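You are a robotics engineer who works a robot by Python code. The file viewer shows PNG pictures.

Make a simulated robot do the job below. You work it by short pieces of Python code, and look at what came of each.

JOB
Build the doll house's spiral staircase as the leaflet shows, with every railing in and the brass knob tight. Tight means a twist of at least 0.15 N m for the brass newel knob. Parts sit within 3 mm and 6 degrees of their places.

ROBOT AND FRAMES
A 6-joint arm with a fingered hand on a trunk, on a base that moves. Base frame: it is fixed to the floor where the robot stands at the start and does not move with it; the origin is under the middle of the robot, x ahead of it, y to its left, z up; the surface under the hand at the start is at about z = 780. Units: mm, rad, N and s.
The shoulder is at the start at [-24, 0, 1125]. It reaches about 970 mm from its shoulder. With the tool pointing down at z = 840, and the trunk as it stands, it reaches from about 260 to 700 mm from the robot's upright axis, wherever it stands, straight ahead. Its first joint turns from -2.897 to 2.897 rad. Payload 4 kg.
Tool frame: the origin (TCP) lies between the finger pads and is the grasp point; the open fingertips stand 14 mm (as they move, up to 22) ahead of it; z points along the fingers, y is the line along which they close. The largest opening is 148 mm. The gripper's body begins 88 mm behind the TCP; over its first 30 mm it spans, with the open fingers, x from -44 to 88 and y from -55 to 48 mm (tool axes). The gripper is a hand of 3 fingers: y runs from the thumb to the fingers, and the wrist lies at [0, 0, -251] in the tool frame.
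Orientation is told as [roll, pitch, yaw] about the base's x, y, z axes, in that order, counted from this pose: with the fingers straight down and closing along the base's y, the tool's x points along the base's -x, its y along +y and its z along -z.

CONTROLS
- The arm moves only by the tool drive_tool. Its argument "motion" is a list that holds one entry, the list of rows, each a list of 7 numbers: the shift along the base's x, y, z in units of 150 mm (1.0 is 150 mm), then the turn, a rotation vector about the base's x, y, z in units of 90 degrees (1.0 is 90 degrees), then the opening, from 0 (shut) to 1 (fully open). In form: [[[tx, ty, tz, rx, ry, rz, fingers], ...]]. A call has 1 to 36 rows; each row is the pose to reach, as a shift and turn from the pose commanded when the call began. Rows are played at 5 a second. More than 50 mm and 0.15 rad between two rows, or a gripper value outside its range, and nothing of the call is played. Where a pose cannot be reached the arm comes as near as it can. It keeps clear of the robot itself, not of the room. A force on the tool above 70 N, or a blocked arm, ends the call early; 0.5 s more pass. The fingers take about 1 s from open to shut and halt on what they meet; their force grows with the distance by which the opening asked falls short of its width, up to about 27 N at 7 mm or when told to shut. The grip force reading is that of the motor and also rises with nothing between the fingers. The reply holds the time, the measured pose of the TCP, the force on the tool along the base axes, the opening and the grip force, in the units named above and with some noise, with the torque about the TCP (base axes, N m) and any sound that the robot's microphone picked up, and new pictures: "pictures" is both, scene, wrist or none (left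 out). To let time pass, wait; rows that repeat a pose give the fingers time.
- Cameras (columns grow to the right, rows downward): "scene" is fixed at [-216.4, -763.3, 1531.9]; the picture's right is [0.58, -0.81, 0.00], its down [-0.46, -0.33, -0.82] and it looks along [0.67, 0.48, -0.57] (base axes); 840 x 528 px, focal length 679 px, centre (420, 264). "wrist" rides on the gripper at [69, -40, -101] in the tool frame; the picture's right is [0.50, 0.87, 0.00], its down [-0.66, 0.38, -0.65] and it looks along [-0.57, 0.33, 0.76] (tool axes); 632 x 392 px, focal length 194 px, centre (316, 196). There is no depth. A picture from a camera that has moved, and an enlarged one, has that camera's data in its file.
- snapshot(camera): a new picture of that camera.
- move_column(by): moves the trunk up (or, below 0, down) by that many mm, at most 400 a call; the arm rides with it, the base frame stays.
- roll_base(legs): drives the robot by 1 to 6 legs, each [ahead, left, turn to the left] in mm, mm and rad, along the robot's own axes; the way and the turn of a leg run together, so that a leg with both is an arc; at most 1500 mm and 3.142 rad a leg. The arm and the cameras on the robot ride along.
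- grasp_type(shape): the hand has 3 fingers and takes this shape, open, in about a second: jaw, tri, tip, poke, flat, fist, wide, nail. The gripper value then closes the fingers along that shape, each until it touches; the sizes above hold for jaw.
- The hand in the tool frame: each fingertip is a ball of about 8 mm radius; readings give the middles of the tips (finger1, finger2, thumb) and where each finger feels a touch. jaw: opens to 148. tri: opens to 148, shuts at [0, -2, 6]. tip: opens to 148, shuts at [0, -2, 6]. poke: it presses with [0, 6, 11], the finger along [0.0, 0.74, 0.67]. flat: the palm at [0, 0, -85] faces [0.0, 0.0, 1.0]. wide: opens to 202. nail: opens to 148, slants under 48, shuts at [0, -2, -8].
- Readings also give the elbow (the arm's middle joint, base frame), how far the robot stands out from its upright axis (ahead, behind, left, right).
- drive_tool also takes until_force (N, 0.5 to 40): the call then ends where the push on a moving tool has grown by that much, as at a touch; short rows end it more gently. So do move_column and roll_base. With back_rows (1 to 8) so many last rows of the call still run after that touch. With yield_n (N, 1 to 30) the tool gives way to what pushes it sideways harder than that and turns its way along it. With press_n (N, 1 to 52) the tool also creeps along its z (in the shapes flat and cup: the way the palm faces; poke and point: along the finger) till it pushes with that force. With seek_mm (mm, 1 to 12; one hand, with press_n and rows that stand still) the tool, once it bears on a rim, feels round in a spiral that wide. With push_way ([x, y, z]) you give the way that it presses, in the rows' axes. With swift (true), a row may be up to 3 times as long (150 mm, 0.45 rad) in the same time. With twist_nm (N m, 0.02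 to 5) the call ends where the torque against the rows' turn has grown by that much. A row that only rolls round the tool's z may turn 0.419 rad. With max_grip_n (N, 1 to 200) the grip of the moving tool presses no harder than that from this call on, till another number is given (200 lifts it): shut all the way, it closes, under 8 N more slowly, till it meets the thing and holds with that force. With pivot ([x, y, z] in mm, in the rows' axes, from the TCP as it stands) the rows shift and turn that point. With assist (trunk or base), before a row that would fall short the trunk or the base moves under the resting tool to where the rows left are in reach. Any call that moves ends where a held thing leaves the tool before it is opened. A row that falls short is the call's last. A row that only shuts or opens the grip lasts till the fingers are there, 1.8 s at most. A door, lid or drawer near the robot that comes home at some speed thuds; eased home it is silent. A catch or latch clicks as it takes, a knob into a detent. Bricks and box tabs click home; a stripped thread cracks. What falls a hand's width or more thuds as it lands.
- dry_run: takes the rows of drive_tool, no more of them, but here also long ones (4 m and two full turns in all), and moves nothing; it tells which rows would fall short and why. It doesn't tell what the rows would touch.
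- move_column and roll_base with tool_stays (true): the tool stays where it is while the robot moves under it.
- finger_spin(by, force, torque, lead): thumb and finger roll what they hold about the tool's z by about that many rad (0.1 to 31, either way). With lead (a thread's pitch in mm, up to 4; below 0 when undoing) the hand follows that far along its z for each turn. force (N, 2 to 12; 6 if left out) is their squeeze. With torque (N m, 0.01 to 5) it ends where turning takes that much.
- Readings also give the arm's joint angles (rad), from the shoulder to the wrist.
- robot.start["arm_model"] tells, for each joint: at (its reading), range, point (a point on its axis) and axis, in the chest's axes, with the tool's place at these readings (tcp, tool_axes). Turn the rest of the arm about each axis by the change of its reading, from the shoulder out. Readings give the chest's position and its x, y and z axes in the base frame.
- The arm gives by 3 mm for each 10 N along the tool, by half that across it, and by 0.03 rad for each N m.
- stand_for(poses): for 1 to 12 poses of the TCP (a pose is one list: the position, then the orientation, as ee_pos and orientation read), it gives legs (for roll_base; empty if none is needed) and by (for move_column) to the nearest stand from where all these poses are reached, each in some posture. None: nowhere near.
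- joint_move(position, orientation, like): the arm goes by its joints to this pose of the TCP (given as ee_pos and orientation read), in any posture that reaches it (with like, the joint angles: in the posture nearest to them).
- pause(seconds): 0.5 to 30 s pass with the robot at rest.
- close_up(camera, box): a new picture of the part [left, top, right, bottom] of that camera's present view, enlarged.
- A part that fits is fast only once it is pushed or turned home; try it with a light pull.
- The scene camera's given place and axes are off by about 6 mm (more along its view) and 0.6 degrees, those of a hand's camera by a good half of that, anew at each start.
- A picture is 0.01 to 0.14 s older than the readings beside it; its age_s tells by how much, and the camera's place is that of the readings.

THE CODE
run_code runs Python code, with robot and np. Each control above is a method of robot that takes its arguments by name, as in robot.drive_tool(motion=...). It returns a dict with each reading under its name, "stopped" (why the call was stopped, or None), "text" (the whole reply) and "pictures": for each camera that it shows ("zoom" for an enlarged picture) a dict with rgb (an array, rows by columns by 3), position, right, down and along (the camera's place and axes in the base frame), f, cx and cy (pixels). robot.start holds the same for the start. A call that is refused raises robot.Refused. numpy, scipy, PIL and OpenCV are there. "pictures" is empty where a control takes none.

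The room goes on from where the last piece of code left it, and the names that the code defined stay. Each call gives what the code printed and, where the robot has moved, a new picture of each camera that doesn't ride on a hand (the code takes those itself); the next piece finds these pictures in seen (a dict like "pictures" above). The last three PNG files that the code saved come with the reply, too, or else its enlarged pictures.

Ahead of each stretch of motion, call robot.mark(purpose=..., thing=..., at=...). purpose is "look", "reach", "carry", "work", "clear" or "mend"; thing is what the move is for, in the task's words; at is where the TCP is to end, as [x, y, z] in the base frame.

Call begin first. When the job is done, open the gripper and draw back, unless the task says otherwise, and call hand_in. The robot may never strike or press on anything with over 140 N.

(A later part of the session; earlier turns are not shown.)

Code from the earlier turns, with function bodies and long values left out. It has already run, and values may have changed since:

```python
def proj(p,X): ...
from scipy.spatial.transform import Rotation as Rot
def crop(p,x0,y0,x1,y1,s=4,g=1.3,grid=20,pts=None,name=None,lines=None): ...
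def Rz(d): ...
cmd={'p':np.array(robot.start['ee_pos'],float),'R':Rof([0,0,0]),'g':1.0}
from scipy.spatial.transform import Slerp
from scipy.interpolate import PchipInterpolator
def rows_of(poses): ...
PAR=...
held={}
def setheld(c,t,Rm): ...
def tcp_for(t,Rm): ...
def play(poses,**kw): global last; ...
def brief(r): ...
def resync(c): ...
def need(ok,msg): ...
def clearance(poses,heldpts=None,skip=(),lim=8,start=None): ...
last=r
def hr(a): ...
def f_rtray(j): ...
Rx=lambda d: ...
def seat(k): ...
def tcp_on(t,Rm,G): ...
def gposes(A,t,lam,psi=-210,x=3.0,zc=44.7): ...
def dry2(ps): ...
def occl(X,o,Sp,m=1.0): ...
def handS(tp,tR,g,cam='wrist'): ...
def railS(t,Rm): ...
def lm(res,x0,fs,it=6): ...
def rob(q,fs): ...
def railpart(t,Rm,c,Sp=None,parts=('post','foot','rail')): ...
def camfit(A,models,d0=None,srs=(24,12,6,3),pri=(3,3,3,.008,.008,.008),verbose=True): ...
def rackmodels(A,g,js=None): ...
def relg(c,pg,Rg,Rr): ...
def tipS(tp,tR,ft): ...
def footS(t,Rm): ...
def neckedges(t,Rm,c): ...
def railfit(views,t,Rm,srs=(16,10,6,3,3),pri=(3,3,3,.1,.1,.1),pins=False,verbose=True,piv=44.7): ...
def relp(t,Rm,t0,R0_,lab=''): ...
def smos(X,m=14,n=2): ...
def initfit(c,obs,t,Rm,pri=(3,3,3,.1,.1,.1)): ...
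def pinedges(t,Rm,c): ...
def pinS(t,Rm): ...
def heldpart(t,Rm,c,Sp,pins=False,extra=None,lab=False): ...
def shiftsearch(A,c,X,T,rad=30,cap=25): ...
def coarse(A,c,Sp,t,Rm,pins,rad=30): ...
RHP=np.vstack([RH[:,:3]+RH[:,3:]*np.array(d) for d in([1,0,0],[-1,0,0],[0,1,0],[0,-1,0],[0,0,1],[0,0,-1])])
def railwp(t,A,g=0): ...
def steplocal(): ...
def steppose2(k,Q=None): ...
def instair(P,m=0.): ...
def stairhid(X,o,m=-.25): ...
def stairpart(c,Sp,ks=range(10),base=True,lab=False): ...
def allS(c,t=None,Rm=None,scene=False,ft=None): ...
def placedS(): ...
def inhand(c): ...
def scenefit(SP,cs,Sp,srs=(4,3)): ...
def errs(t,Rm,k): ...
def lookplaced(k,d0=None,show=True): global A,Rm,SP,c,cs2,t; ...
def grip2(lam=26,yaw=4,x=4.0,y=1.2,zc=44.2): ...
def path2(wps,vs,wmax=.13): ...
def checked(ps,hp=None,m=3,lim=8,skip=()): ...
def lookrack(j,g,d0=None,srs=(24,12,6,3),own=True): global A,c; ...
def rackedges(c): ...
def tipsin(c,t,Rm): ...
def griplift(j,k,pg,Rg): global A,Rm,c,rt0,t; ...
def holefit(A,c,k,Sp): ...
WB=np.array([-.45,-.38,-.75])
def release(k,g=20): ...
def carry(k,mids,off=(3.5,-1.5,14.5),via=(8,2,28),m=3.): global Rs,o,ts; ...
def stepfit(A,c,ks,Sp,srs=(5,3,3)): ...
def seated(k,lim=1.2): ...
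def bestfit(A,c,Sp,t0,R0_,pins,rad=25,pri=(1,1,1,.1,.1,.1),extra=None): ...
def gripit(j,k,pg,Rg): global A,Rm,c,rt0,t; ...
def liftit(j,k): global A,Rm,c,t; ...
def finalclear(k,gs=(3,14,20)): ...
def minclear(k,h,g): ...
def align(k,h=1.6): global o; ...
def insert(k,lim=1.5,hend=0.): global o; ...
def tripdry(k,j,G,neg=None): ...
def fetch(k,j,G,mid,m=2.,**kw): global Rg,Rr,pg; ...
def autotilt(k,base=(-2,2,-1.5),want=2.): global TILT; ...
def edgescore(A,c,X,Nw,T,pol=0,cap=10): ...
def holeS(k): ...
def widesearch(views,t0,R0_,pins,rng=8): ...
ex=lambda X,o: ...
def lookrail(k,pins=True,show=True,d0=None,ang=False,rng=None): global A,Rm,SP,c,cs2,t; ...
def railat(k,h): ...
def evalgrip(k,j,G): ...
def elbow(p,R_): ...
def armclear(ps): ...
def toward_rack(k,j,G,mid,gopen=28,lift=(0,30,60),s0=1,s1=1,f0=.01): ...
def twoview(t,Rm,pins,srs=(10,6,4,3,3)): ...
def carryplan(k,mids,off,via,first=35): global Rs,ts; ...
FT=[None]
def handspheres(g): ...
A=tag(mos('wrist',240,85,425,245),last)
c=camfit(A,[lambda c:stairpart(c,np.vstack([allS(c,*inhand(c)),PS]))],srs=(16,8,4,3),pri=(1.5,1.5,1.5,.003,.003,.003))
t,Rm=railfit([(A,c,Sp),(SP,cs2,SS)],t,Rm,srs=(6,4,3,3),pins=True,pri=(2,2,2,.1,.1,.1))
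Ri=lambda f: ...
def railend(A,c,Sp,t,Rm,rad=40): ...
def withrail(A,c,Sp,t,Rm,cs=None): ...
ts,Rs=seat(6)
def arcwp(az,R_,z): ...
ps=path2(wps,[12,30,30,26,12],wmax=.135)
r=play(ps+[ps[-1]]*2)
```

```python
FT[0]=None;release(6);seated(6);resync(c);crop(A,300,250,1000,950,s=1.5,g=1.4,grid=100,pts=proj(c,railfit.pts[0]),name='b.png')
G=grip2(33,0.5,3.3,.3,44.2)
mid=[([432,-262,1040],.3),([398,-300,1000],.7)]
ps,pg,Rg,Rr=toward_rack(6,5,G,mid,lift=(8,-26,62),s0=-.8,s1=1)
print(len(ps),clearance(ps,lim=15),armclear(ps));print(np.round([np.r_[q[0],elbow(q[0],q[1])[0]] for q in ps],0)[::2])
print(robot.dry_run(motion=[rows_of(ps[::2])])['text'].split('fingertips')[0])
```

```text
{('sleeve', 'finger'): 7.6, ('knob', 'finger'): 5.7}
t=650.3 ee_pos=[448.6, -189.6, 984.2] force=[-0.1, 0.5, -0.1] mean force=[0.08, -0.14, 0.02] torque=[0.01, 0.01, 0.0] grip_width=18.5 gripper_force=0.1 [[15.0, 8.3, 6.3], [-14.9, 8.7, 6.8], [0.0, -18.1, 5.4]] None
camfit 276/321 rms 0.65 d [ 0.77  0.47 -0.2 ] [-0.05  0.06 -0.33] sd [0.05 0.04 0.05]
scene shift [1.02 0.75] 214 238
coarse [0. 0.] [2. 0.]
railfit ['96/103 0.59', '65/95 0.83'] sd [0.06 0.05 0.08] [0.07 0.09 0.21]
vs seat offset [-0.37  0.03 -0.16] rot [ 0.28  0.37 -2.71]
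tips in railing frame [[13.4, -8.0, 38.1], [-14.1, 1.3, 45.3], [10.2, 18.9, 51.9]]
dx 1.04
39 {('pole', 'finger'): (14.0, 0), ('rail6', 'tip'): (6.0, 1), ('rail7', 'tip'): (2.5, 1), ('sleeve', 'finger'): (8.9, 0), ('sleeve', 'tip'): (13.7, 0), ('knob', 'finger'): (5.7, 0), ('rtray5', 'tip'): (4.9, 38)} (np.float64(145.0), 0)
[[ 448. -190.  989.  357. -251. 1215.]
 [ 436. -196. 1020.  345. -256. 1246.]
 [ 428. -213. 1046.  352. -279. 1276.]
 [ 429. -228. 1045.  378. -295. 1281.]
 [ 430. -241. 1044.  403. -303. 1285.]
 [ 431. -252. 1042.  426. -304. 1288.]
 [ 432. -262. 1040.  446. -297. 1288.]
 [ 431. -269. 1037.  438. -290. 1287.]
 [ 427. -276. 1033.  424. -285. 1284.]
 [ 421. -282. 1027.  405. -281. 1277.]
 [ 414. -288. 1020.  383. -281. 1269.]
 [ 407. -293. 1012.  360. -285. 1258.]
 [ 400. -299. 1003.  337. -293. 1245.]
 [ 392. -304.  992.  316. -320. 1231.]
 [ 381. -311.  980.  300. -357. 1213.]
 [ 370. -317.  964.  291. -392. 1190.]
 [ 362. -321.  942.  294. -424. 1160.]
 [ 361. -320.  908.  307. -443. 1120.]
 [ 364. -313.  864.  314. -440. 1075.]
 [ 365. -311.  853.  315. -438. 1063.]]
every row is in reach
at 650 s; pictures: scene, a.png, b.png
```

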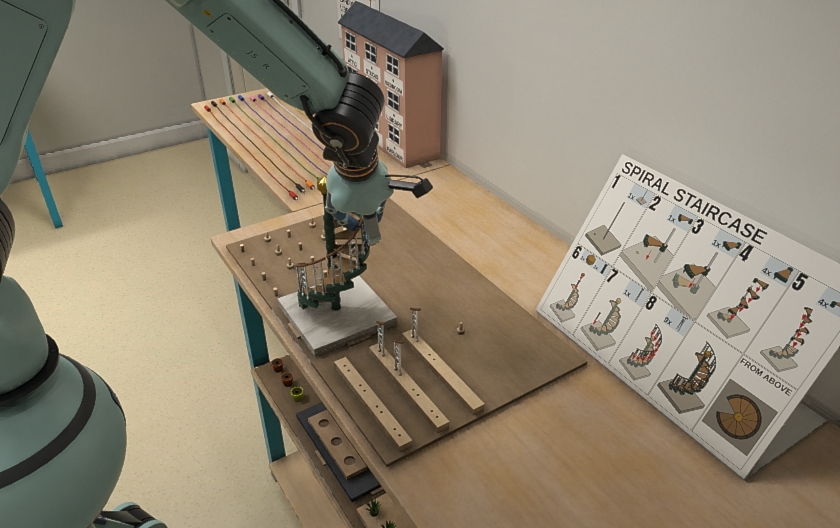

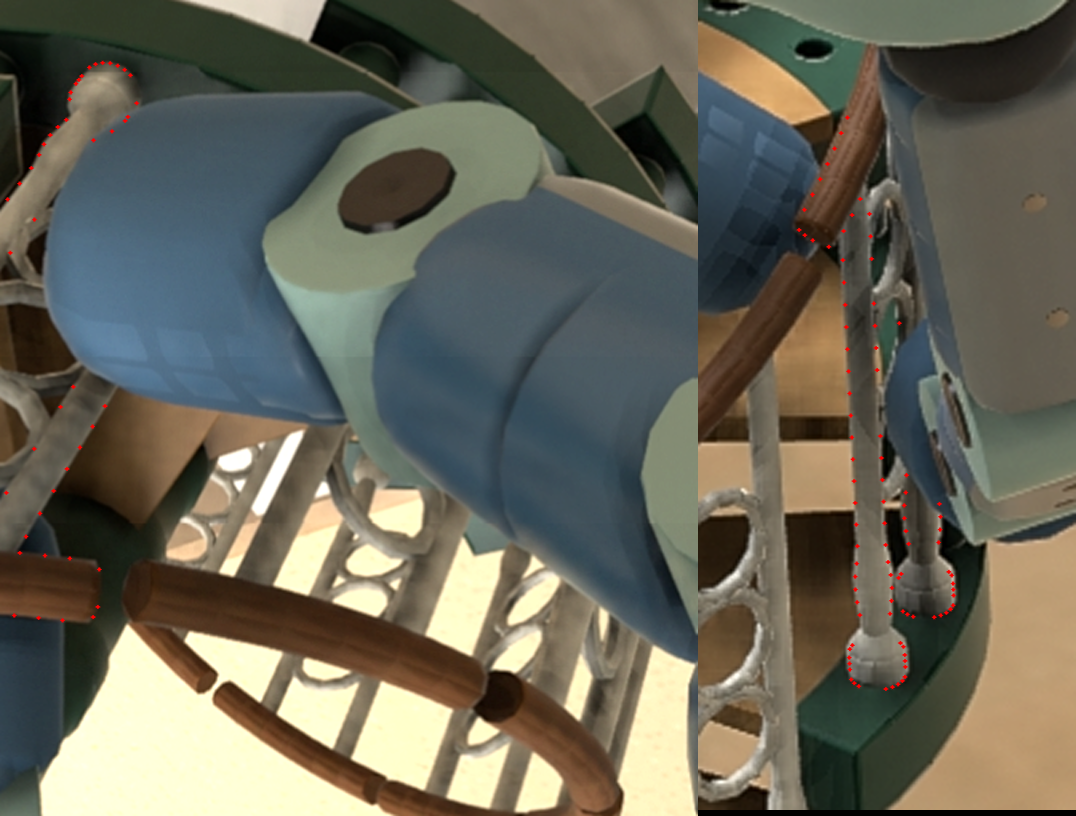

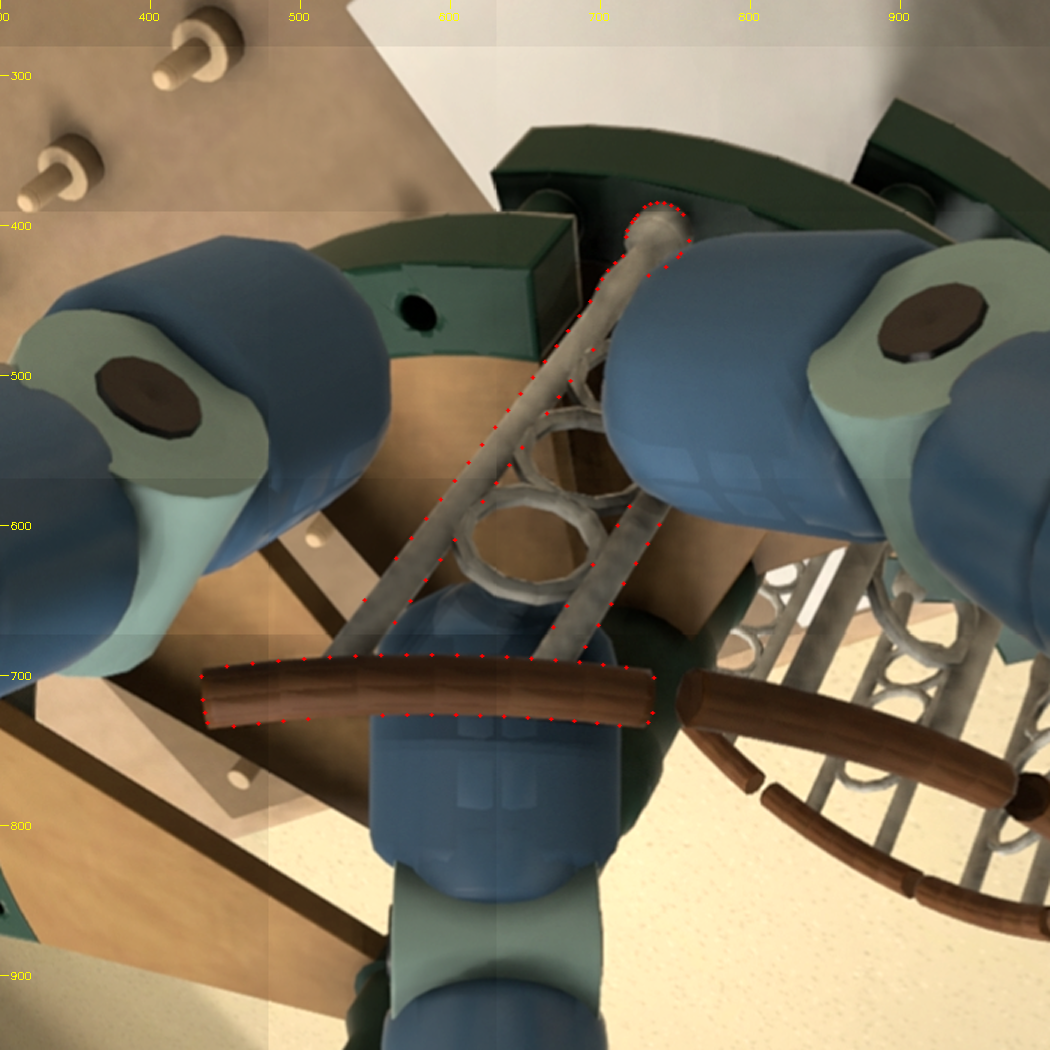

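```python
def path2(wps,vs,wmax=.143):
    W=[(cmd['p'],cmd['R'],cmd['g'])]+[(np.array(p,float),R_,g) for p,R_,g in wps];c_=[0]
    for i in range(1,len(W)):
        da=Rot.from_matrix(W[i][1]@W[i-1][1].T).magnitude();c_.append(c_[-1]+max(np.linalg.norm(W[i][0]-W[i-1][0])/vs[i-1],da/wmax,1e-2))
    c_=np.array(c_);Pp=PchipInterpolator(c_,np.array([w[0] for w in W]));Sl=Slerp(c_,Rot.from_matrix([w[1] for w in W]))
    n=int(np.ceil(c_[-1]+1.5))
    while True:
        w=np.ones(n);w[0]=.6;w[-2]=.65;w[-1]=.25;s=np.minimum(np.cumsum(w)/w.sum()*c_[-1],c_[-1])
        out=[(np.array(Pp(x)),Sl(x).as_matrix(),float(np.interp(x,c_,[q[2] for q in W]))) for x in s];al=[W[0]]+out
        if all(np.linalg.norm(al[i+1][0]-al[i][0])<49 and Rot.from_matrix(al[i+1][1]@al[i][1].T).magnitude()<0.147 for i in range(n)): return out
        n+=1
fetch(7,5,G,mid,lift=(8,-26,62),s0=-.8,s1=1,f0=.03);gripit(5,7,pg,Rg);liftit(5,7);finalclear(7)
```

```text
dx 1.04
36 rows {('rail6', 'tip'): (6.0, 1), ('rail7', 'tip'): (2.5, 1), ('knob', 'finger'): (5.7, 0), ('rtray5', 'tip'): (4.9, 35)}
t=658.3 ee_pos=[362.6, -313.8, 851.9] force=[0.4, -0.3, -0.8] mean force=[0.23, -0.04, 0.21] torque=[0.04, 0.01, -0.05] grip_width=26.7 gripper_force=0.0
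camfit 302/345 rms 0.67 d [0.67 1.1  1.85] [-0.07  0.04  0.03] sd [0.07 0.03 0.05]
rel. to grip pose [0.39 2.46 1.01] [-0.06  0.3   0.01]
t=660.4 ee_pos=[364.0, -310.0, 851.5] force=[-0.6, -0.3, -0.1] mean force=[0.26, -0.05, -0.05] torque=[0.0, -0.01, -0.01] grip_width=2.5 gripper_force=3.8 [[8.3, 3.7, 4.8], [-8.5, 6.0, 6.0], [-0.4, -7.8, 6.3]] [[2.8, 4.0, 5.0], [-2.5, 2.7, 6.3], [-2.6, -4.0, 6.7]]
camfit 226/263 rms 0.65 d [-0.12  0.2   1.06] [-0.04  0.   -0.03] sd [0.04 0.07 0.07]
rel. to grip pose [ 0.9  -0.47 -0.17] [-0.11  0.32 -0.05]
coarse [9. 4.] [ 17. -10.]
railfit ['58/72 0.49'] sd [0.37 0.22 0.34] [0.1  0.22 0.41]
in rack offset [ 0.25 -0.39  0.95] rot [1.42 1.61 4.97]
tips in railing frame [[7.5, -4.8, 48.4], [-7.6, 1.0, 43.5], [6.8, 6.3, 39.1]]
t=662.5 ee_pos=[366.5, -309.2, 877.5] force=[0.4, -0.1, 0.2] torque=[0.02, -0.03, -0.03] grip_width=2.5 gripper_force=3.9 [[8.3, 3.7, 4.8], [-8.0, 5.2, 6.1], [-0.4, -7.8, 6.3]] [[2.8, 5.9, 6.4], [-2.4, 1.1, 6.2], [-3.6, -3.6, 5.6]]
camfit 218/244 rms 0.62 d [-1.07  1.24  0.39] [-0.01 -0.05 -0.  ] sd [0.08 0.11 0.08]
coarse [ 2. -1.] [-2.  0.]
railfit ['85/103 0.68'] sd [0.29 0.18 0.27] [0.09 0.17 0.36]
slip offset [0.58 0.12 0.28] rot [-0.3  -0.41 -2.25]
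 offset [ 0.04 -2.55 26.54] rot [1.06 1.26 2.75]
tips in railing frame [[7.5, -4.9, 48.1], [-7.1, 0.6, 42.9], [6.3, 6.2, 38.8]]
3 {('rail7', 'tip'): 2.2}
14 {('rail7', 'tip'): 1.6}
20 {('rail7', 'tip'): 2.2}
hand in railing frame: tips centre [ 2.45  0.74 42.88] axis [0.009 0.562 0.827]
at 663 s; pictures: scene, b.png, a.png
```

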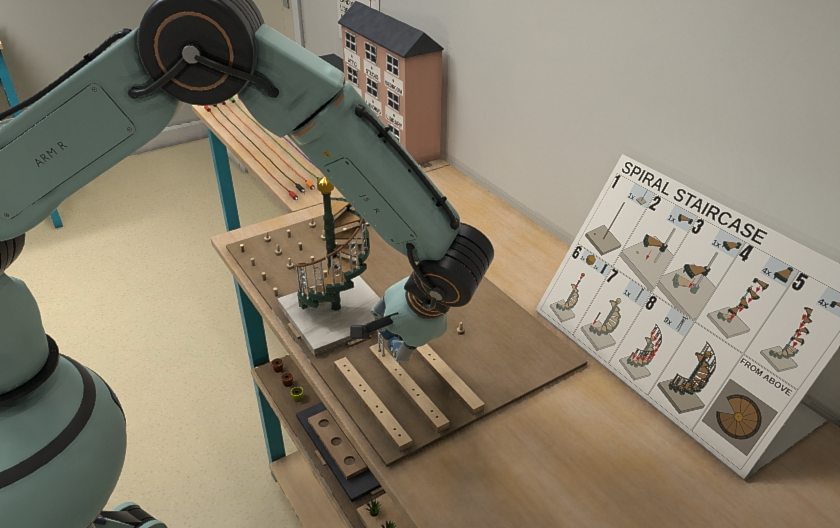

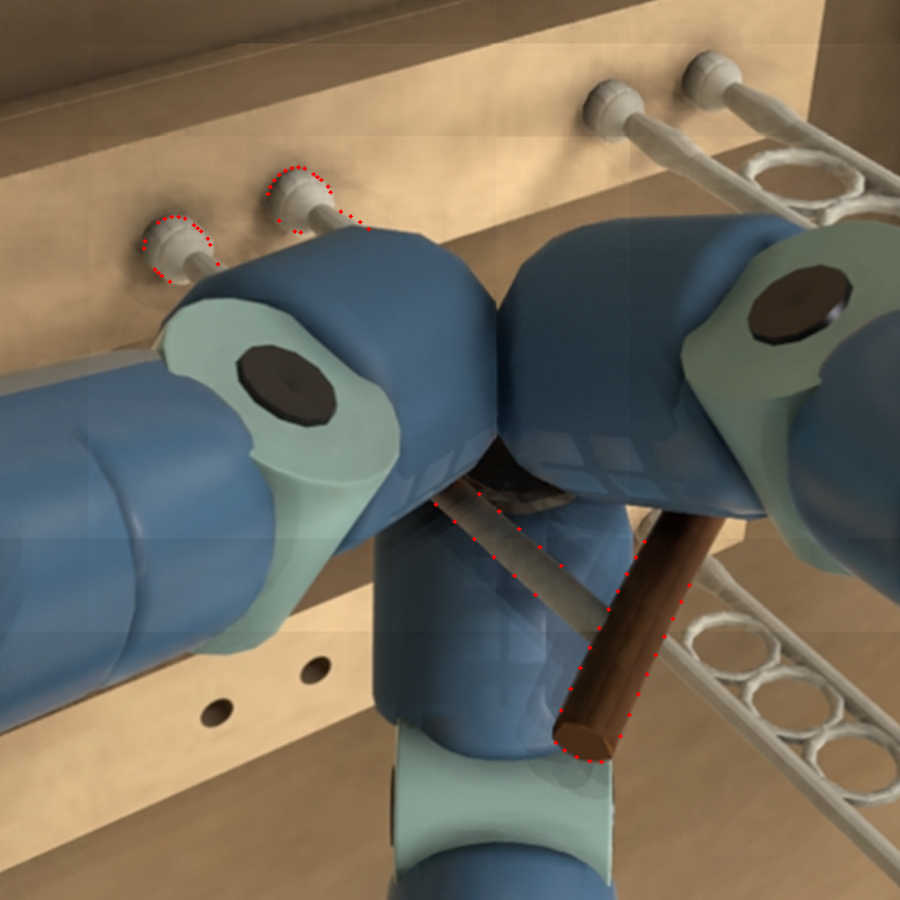

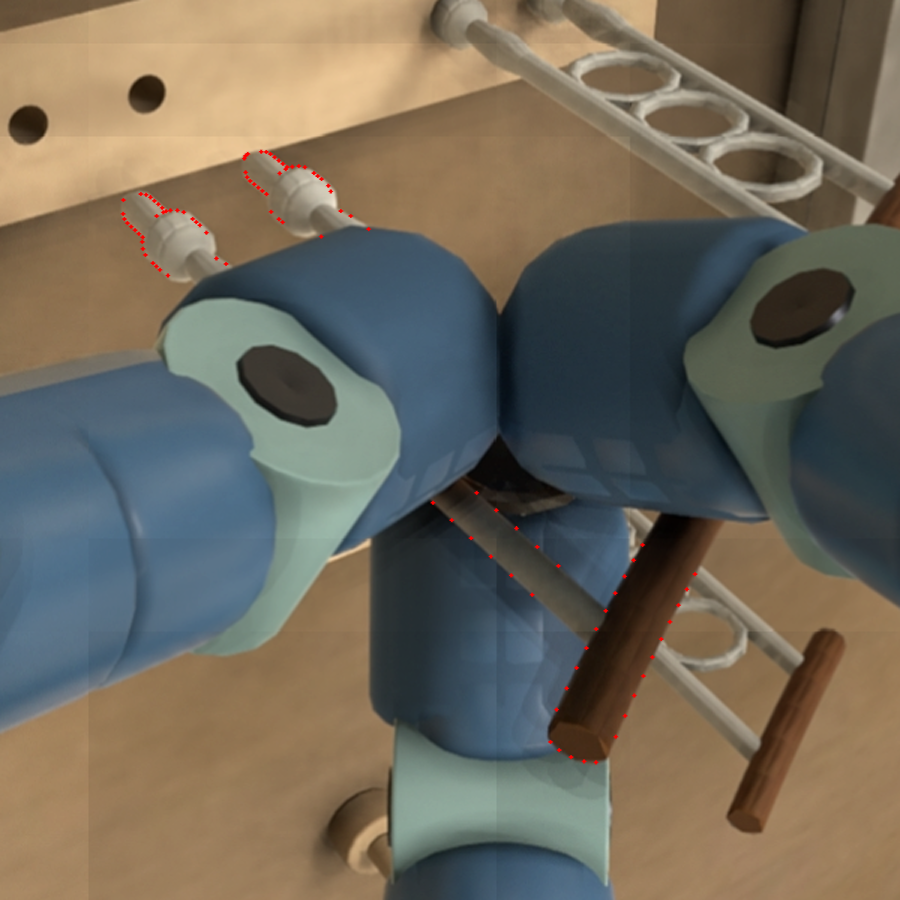

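```python
k=7;FT[0]=last['fingertips'];setheld(c,t+Rm@WB,Rm);TILT=np.zeros(3);HOFF=np.array([-.25,0,0])
ps=carryplan(7,[([384,-306,915],.2),([440,-288,965],.52),([490,-232,995],.84)],(7,-2,19),(12,0,22));checked(ps,RHP,m=4,lim=14);print(armclear(ps));need(armclear(ps)[0]>20,'arm')
r=play(ps+[ps[-1]]*2);print(brief(r),r['fingertips'],r.get('touch'),r['joint angles']);need(not r['stopped'],'stopped');FT[0]=last['fingertips']
o=lookrail(7,ang=True,rng=8);tipsin(c,t,Rm)
crop(A,250,250,950,950,s=1.5,g=1.4,grid=100,pts=proj(c,railfit.pts[0]),name='b.png');
```

```text
29 rows {('step9', 'held'): (6.5, 28), ('rail7', 'tip'): (8.1, 28), ('rail7', 'held'): (8.9, 28), ('knob', 'finger'): (12.0, 28), ('step8', 'held'): (11.3, 28)}
Traceback (most recent call last):
  File "code253", line 2, in <module>
    ps=carryplan(7,[([384,-306,915],.2),([440,-288,965],.52),([490,-232,995],.84)],(7,-2,19),(12,0,22));checked(ps,RHP,m=4,lim=14);print(armclear(ps));need(armclear(ps)[0]>20,'arm')
                                                                                                        ~~~~~~~^^^^^^^^^^^^^^^^^^^
  File "code200", line 17, in checked
    need('every row' in d,d[:400])
    ~~~~^^^^^^^^^^^^^^^^^^^^^^^^^^
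  File "code37", line 4, in need
    if not ok: raise Halt(msg)
               ^^^^^^^^^^^^^^^
Halt: would fall short: row 15, 16, 17, 18 (row 15: the arm can't take that pose from this posture; short by 8.0 mm and 0.105 rad; another posture of the arm reaches the last pose; with assist the robot looks for a place from which the rows are in reach)
fingertips at the last pose, as now bent (base frame): [[478.0, -184.0, 1018.0], [471.0, -171.0, 1013.0], [485.0, -175.0, 1009.0]]
at 663 s; pictures: scene
```

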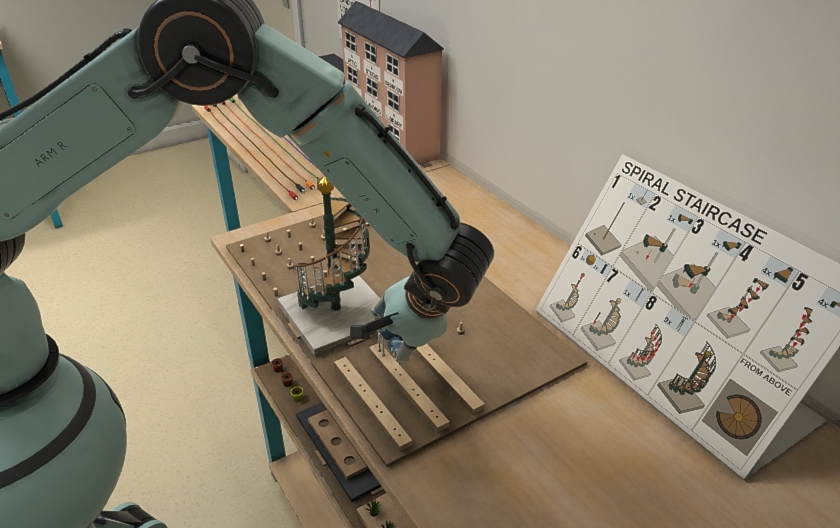

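```python
def carryplan(k,mids,off,via,first=35):
    global ts,Rs
    ts,Rs=seat(k);A0=PAR[f'st{k}'][0]-2.5-(360 if k>=6 else 0);hov=ts+Rs@off
    R1=Rz(-158.3)@(cmd['R']@held['R']);Sl=Slerp([0,1],Rot.from_matrix([R1,np.eye(3)]));pv=np.array([0,0,44.])
    def wp(p,f,up=0):
        R_=Rz(158.3+f*(A0-158.3))@Sl(min(1,3*f)).as_matrix();Ru=R_@Rx(up);return tcp_for(np.array(p,float)+R_@pv-Ru@pv,Ru)+(0,)
    t0=cmd['p']+cmd['R']@held['t']
    wps=[wp(t0+[0,0,first],.03)]+[wp(*m) for m in mids]+[wp(hov+Rs@via,.985),wp(hov,1)]
    return path2(wps,[26]+[36]*len(mids)+[28,14])
for mids in ([([384,-306,915],.2,5),([440,-288,965],.52,14),([490,-232,995],.84,5)],[([388,-308,925],.2,0),([465,-300,1005],.52,0),([500,-235,1010],.84,0)],[([386,-306,920],.2,4),([450,-290,985],.52,9),([493,-232,1000],.84,3)]):
    ps=carryplan(7,mids,(7,-2,19),(12,0,22));
    ang=[np.degrees(np.arccos((lambda w,e:(w-e)@q[1][:,2]/np.linalg.norm(w-e))(*elbow(q[0],q[1])))) for q in ps]
    print(len(ps),round(min(ang),1),clearance(ps,RHP,lim=12),armclear(ps),robot.dry_run(motion=[rows_of(ps)])['text'].split('fingertips')[0][:120])
```

```text
29 31.0 {('step9', 'held'): (6.5, 28), ('rail7', 'tip'): (8.1, 28), ('rail7', 'held'): (8.9, 28), ('step8', 'held'): (11.3, 28)} (np.float64(145.0), 17) every row is in reach

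28 19.1 {('step9', 'held'): (6.5, 27), ('rail7', 'tip'): (8.1, 27), ('rail7', 'held'): (8.9, 27), ('step8', 'held'): (11.3, 27)} (np.float64(146.5), 17) every row is in reach

29 28.1 {('step9', 'held'): (6.5, 28), ('rail7', 'tip'): (8.1, 28), ('rail7', 'held'): (8.9, 28), ('step8', 'held'): (11.3, 28)} (np.float64(148.0), 17) every row is in reach
at 663 s; pictures: scene
```

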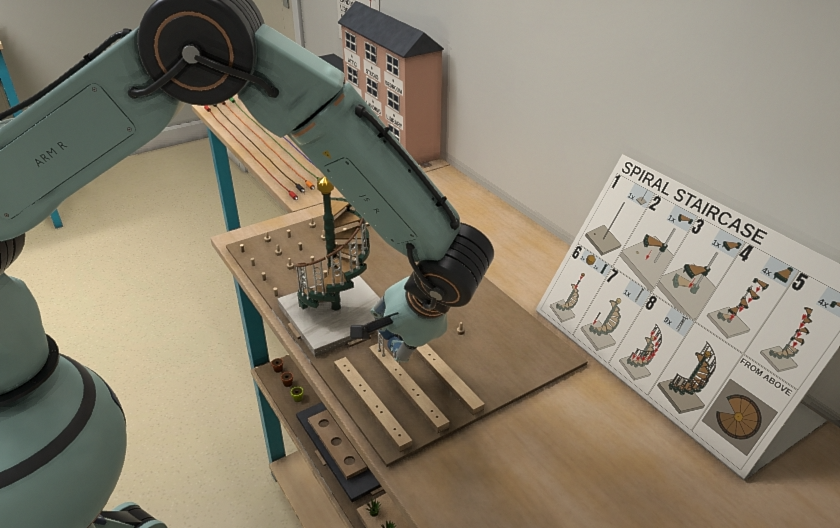

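```python
ps=carryplan(7,[([384,-306,915],.2,5),([440,-288,965],.52,14),([490,-232,995],.84,5)],(7,-2,19),(12,0,22));checked(ps,RHP,m=4,lim=10)
r=play(ps+[ps[-1]]*2);print(brief(r),r['fingertips'],r.get('touch'),r['joint angles']);need(not r['stopped'],'stopped');FT[0]=last['fingertips']
o=lookrail(7,ang=True,rng=8);tipsin(c,t,Rm)
crop(A,250,250,950,950,s=1.5,g=1.4,grid=100,pts=proj(c,railfit.pts[0]),name='b.png');
```

```text
29 rows {('step9', 'held'): (6.5, 28), ('rail7', 'tip'): (8.1, 28), ('rail7', 'held'): (8.9, 28)}
t=668.8 ee_pos=[480.8, -175.3, 1020.1] force=[0.4, 0.4, 0.3] mean force=[-0.3, 0.42, 0.04] torque=[0.0, -0.02, 0.01] grip_width=3.7 gripper_force=4.0 [[6.4, 5.4, 5.0], [-8.0, 5.2, 6.1], [0.3, -7.5, 4.5]] [[4.0, 5.0, 5.1], [-2.9, 1.7, 5.8], [-3.2, -4.0, 6.2]] [0.113, 0.62, 0.0, 1.368, -0.482, 1.398, 2.876]
camfit 184/238 rms 0.75 d [-1.34  1.56 -2.62] [-0.22  0.01 -0.24] sd [0.11 0.06 0.11]
stepfit 195 238 d [-1.23  1.51 -2.62] angles {8: np.float64(323.45), 9: np.float64(353.7)} change [-0.03  0.26]
scene shift [ 0.79 -0.14] 331 355
search [[71.7, 5.9, 4.2, 1.0], [66.4, 5.2, 4.2, -1.0], [65.5, 4.9, 4.5, -1.0]]
handrail shift [-8. -9.]
railfit ['72/88 0.68'] sd [0.31 0.25 0.34] [0.1  0.18 0.37]
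wrist only: pin tips vs holes a,b [3.83 1.84 9.46] [ 2.57  1.72 10.71] rot [5.3  5.48 5.88]
holes vs model [-0.31  0.01  0.17] 59
railfit ['73/85 0.82', '100/116 0.74'] sd [0.04 0.04 0.05] [0.06 0.06 0.27]
both: pin tips vs holes a,b [3.27 1.58 8.68] [2.04 1.46 9.98] rot [5.53 5.18 5.73]
slip offset [-3.33  4.04  0.22] rot [5.66 5.23 5.63]
tips in railing frame [[3.6, -4.7, 49.9], [-7.3, 1.8, 43.0], [7.2, 6.2, 41.5]]
at 669 s; pictures: scene, a.png, b.png
```

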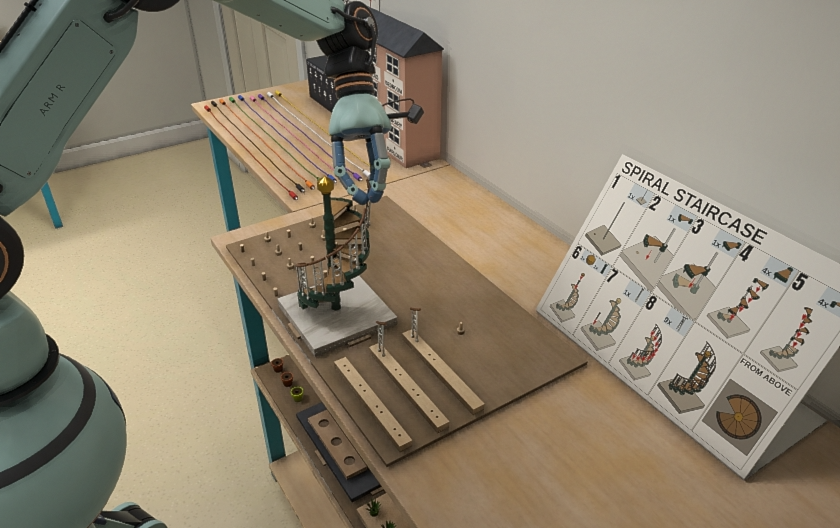

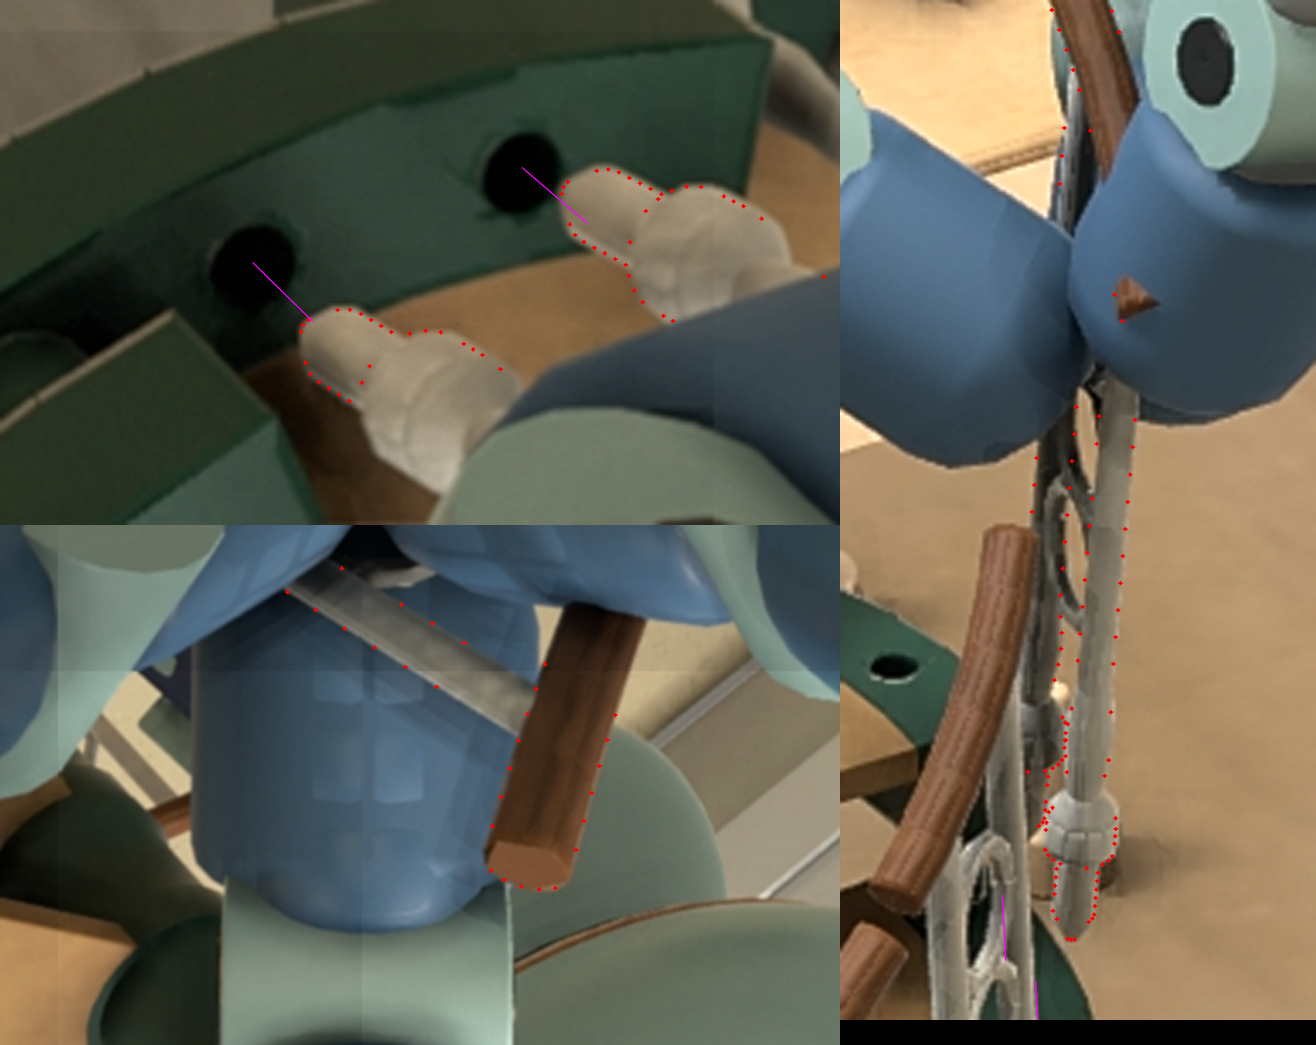

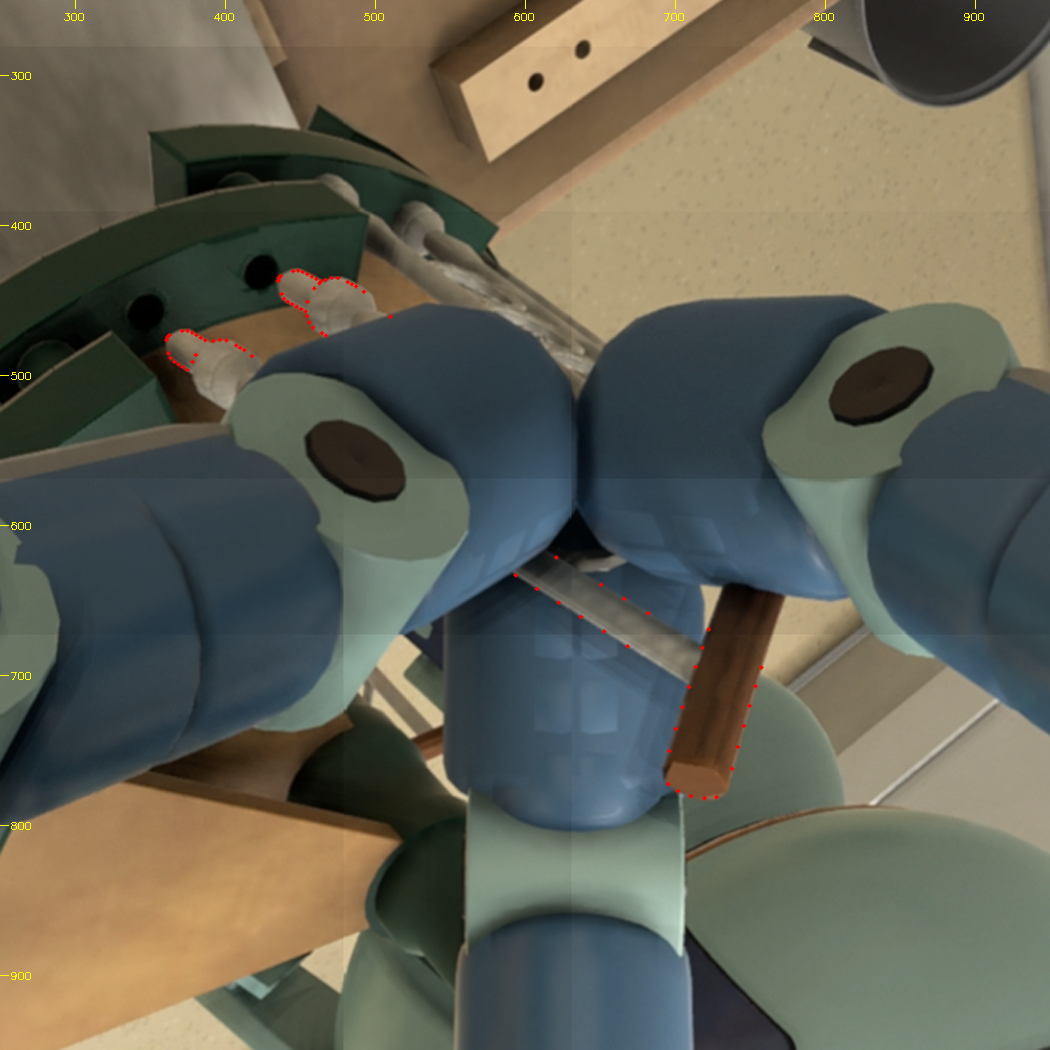

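```python
import inspect
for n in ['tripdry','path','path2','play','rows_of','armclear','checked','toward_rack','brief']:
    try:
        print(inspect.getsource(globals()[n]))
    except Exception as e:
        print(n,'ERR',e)
print(last['text'])
resync(c);setheld(c,t,Rm)
for T in [(0,0,0),(2,0,2),(2,2,3),(0,2,3)]:
    TILT=np.array(T,float)
    tg=[tcp_for(*railat(7,h)) for h in (11.2,10,5,0.3)]
    print(T,[minclear(7,h,g) for h,g in ((10,6),(5,6),(1,6),(1,18))]);print(dry2(tg))
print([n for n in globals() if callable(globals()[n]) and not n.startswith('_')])
```

```text
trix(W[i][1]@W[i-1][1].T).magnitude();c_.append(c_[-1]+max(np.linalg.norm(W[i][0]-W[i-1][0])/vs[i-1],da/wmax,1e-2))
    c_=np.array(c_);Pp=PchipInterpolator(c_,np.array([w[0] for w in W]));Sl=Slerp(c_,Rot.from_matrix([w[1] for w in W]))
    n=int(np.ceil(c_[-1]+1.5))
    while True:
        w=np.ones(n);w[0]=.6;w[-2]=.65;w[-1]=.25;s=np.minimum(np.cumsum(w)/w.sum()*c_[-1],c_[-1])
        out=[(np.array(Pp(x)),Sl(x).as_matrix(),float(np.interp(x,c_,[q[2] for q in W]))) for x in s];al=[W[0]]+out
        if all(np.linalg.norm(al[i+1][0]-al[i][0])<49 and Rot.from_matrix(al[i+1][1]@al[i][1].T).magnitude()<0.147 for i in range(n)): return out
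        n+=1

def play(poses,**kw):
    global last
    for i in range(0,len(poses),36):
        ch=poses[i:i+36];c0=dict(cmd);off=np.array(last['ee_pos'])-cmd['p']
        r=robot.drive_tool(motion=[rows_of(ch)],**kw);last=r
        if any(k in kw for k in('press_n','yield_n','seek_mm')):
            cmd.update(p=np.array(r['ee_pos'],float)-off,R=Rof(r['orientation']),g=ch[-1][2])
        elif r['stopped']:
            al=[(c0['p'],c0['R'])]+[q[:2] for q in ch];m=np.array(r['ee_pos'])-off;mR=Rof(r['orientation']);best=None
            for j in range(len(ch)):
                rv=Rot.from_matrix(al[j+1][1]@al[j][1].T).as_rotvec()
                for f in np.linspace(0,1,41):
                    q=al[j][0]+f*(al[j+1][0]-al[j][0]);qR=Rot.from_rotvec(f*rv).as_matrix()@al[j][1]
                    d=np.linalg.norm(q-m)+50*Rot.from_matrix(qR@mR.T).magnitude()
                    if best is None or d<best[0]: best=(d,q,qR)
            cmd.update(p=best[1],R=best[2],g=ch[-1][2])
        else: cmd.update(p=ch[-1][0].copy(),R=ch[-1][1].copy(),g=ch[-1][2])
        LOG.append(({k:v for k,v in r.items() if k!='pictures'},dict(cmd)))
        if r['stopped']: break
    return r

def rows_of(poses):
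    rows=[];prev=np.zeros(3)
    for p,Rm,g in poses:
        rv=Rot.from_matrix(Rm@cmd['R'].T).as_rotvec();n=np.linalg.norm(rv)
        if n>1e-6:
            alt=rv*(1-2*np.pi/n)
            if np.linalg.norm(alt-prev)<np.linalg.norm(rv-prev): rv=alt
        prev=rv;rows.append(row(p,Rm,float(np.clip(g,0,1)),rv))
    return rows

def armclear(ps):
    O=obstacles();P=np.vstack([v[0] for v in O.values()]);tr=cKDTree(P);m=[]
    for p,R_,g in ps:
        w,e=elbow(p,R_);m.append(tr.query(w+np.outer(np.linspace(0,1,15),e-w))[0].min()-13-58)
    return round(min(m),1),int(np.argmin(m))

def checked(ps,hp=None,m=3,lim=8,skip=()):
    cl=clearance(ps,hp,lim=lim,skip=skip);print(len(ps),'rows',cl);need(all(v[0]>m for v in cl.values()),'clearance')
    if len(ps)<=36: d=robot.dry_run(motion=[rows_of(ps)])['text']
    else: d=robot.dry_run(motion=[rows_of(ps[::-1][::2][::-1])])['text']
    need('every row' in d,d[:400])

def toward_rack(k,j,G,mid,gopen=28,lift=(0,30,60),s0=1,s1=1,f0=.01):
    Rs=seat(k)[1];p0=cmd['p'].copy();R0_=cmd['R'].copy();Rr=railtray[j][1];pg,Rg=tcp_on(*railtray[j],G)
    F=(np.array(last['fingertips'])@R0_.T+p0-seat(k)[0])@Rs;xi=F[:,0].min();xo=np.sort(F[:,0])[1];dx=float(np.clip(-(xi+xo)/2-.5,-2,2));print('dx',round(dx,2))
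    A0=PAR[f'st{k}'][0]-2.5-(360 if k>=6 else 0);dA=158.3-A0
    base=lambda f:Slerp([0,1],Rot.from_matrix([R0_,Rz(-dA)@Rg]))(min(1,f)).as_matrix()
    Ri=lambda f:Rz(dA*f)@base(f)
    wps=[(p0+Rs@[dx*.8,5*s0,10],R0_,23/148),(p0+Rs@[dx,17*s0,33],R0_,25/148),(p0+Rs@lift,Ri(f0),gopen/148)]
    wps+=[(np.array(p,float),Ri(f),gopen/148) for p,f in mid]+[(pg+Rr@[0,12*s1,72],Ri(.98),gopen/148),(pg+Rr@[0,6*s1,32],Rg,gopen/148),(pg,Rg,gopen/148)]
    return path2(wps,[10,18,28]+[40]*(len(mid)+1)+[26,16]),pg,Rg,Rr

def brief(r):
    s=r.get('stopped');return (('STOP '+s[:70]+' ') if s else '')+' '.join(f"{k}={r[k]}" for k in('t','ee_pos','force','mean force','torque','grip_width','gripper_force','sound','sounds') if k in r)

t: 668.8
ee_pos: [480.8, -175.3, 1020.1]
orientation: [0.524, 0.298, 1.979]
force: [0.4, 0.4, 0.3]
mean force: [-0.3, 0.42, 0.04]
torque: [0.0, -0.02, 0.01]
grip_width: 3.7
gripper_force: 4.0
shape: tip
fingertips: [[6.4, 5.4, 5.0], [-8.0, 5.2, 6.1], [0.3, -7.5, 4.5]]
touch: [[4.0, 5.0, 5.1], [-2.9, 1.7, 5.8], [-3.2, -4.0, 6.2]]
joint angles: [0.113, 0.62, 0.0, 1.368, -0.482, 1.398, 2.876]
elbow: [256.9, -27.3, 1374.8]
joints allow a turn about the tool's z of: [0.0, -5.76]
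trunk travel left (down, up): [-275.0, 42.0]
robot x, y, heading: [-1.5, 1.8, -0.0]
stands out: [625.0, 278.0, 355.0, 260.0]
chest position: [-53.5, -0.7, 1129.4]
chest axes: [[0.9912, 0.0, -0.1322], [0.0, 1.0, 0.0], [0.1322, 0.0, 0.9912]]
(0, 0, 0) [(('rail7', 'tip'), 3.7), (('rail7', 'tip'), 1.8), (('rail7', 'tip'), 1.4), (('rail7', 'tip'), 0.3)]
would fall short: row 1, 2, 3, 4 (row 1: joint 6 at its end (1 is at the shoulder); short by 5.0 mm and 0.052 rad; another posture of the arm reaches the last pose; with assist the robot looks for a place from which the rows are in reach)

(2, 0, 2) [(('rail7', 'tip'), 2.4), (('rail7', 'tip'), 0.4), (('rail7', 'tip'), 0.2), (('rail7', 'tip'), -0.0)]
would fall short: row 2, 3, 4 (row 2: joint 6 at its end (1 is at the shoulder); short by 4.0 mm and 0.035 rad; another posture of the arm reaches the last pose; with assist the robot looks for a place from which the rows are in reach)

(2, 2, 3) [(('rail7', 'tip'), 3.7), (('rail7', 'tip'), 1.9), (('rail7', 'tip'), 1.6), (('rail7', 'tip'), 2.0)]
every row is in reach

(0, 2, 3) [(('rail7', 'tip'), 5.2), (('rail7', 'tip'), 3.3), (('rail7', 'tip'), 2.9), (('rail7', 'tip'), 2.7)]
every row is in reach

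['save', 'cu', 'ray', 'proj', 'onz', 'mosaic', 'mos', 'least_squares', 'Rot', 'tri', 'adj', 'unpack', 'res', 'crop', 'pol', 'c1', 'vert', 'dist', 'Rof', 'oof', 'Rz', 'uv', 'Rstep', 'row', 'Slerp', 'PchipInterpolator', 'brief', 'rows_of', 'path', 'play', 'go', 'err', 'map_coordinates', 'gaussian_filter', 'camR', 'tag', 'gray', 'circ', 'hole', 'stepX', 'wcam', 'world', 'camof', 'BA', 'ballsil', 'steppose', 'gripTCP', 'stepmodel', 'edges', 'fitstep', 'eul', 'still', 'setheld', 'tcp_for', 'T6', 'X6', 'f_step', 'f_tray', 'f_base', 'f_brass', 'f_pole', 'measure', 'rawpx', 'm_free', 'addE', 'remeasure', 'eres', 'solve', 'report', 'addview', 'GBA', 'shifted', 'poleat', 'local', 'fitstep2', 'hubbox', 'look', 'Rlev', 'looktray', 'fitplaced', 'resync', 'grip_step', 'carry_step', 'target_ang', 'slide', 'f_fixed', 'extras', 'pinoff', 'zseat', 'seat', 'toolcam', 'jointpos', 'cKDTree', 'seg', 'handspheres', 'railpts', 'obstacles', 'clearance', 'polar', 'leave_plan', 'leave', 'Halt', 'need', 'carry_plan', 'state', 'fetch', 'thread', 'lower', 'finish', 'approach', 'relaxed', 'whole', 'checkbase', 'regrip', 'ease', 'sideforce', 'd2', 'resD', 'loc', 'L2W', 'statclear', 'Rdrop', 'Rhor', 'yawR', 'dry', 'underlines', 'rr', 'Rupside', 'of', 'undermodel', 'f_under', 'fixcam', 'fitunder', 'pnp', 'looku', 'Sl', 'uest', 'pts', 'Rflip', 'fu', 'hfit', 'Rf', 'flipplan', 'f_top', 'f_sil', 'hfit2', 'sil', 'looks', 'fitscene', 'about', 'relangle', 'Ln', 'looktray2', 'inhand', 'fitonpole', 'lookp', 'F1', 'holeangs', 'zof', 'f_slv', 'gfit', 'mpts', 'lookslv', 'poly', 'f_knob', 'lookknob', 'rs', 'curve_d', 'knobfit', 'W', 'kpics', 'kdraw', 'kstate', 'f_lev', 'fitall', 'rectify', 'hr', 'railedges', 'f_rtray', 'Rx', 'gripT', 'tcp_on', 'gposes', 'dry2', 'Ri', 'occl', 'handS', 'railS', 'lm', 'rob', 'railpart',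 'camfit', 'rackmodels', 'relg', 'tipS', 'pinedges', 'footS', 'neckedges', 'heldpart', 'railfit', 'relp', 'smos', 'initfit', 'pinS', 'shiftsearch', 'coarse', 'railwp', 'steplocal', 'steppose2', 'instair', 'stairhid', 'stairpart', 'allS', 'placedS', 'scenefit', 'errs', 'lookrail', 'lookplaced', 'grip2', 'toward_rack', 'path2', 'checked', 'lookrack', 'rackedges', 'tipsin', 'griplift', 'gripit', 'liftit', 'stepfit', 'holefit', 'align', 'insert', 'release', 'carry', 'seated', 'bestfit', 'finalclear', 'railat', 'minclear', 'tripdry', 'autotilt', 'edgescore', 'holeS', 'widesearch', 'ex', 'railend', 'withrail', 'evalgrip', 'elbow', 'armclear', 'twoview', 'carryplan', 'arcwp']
at 669 s; pictures: scene
```

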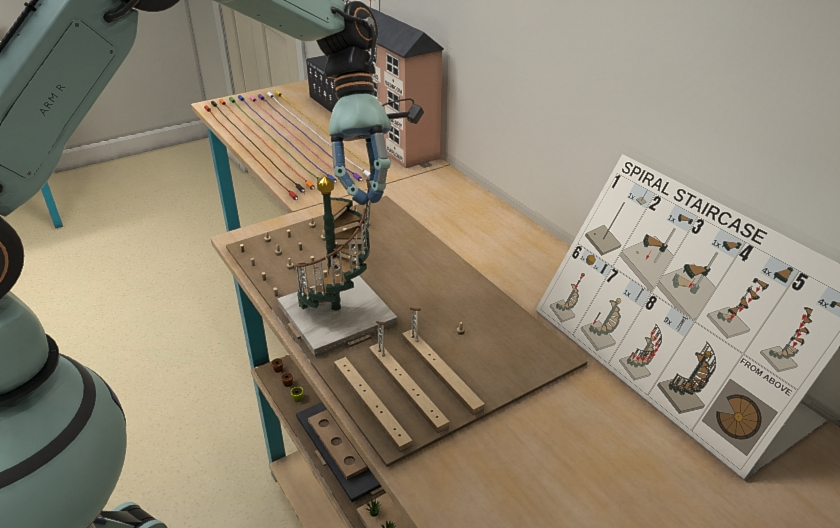

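```python
for T in [(0,2,1.5),(0,2,2),(0,2,2.5),(0,1.5,3),(1,2,2),(1,2,2.5),(0,3,2),(0,1,2.5)]:
    TILT=np.array(T,float)
    tg=[tcp_for(*railat(7,h)) for h in (11.2,10,5,0.3)]
    print(T,[minclear(7,h,g)[1] for h,g in ((10,6),(5,6),(1,6),(1,18))],dry2(tg)[:150].strip())
```

```text
(0, 2, 1.5) [5.0, 3.1, 2.7, 2.3] would fall short: row 3, 4 (row 3: joint 6 at its end (1 is at the shoulder); short by 7.0 mm and 0.017 rad; another posture of the arm reaches the la
(0, 2, 2) [5.0, 3.2, 2.8, 2.5] would fall short: row 4 (row 4: joint 6 at its end (1 is at the shoulder); short by 6.0 mm and 0.017 rad; another posture of the arm reaches the last
(0, 2, 2.5) [5.1, 3.2, 2.9, 2.6] every row is in reach
(0, 1.5, 3) [4.9, 3.0, 2.6, 2.3] would fall short: row 4 (row 4: joint 6 at its end (1 is at the shoulder); short by 6.0 mm and 0.017 rad; another posture of the arm reaches the last
(1, 2, 2) [4.3, 2.4, 2.1, 2.1] every row is in reach
(1, 2, 2.5) [4.3, 2.5, 2.2, 2.2] every row is in reach
(0, 3, 2) [5.6, 3.8, 3.4, 3.3] every row is in reach
(0, 1, 2.5) [4.5, 2.6, 2.3, 1.7] would fall short: row 2, 3, 4 (row 2: joint 6 at its end (1 is at the shoulder); short by 3.0 mm and 0.017 rad; another posture of the arm reaches the
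at 669 s; pictures: scene
```

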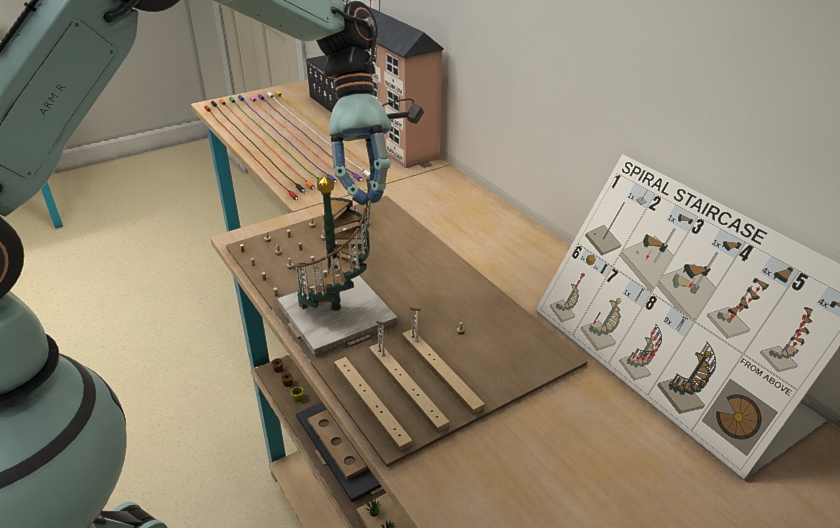

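```python
TILT=np.array((1,2.5,2.3))
tg=[tcp_for(*railat(7,h)) for h in (11.2,10,5,0.3)]
print([minclear(7,h,g)[1] for h,g in ((10,6),(5,6),(1,6),(1,18))],dry2(tg)[:150].strip())
need('every row' in dry2(tg),'reach')
robot.mark(purpose='carry',thing='eighth railing',at=[float(x) for x in tg[1][0]])
align(7)
print(last['joint angles'],last['fingertips'])
```

```text
[4.6, 2.8, 2.5, 2.6] every row is in reach
6 {('step9', 'held'): (3.5, 0), ('step8', 'held'): (4.2, 5), ('rail7', 'tip'): (4.6, 5)}
t=670.3 ee_pos=[477.4, -170.2, 1009.7] force=[0.2, -0.5, -0.1] torque=[0.0, 0.01, -0.01] grip_width=2.8 gripper_force=3.5
camfit 175/220 rms 0.76 d [-1.07  1.66 -0.74] [-0.3  -0.12 -0.06] sd [0.13 0.06 0.15]
scene shift [ 0.78 -0.12] 319 331
search [[64.1, 0.3, 0.0, 1.0], [62.4, 0.0, 0.3, 1.0], [62.0, -0.3, 0.3, 1.0]]
handrail shift [-11.  -6.]
railfit ['74/80 0.68'] sd [0.32 0.21 0.33] [0.09 0.17 0.36]
wrist only: pin tips vs holes a,b [-0.19 -0.45  1.38] [-0.65 -0.46  1.53] rot [0.58 3.23 2.1 ]
holes vs model [-0.42 -0.02  0.13] 49
railfit ['74/81 0.67', '49/58 0.81'] sd [0.05 0.04 0.06] [0.05 0.07 0.3 ]
both: pin tips vs holes a,b [-0.31 -0.56  1.11] [-0.78 -0.57  1.27] rot [0.65 3.08 2.09]
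slip offset [-0.3  -0.08  0.54] rot [-0.56  1.03 -0.35]
[0.08, 0.653, 0.0, 1.365, -0.536, 1.433, 3.005] [[8.2, 5.0, 5.0], [-8.0, 5.2, 6.1], [0.1, -8.1, 5.8]]
at 670 s; pictures: scene, a.png
```

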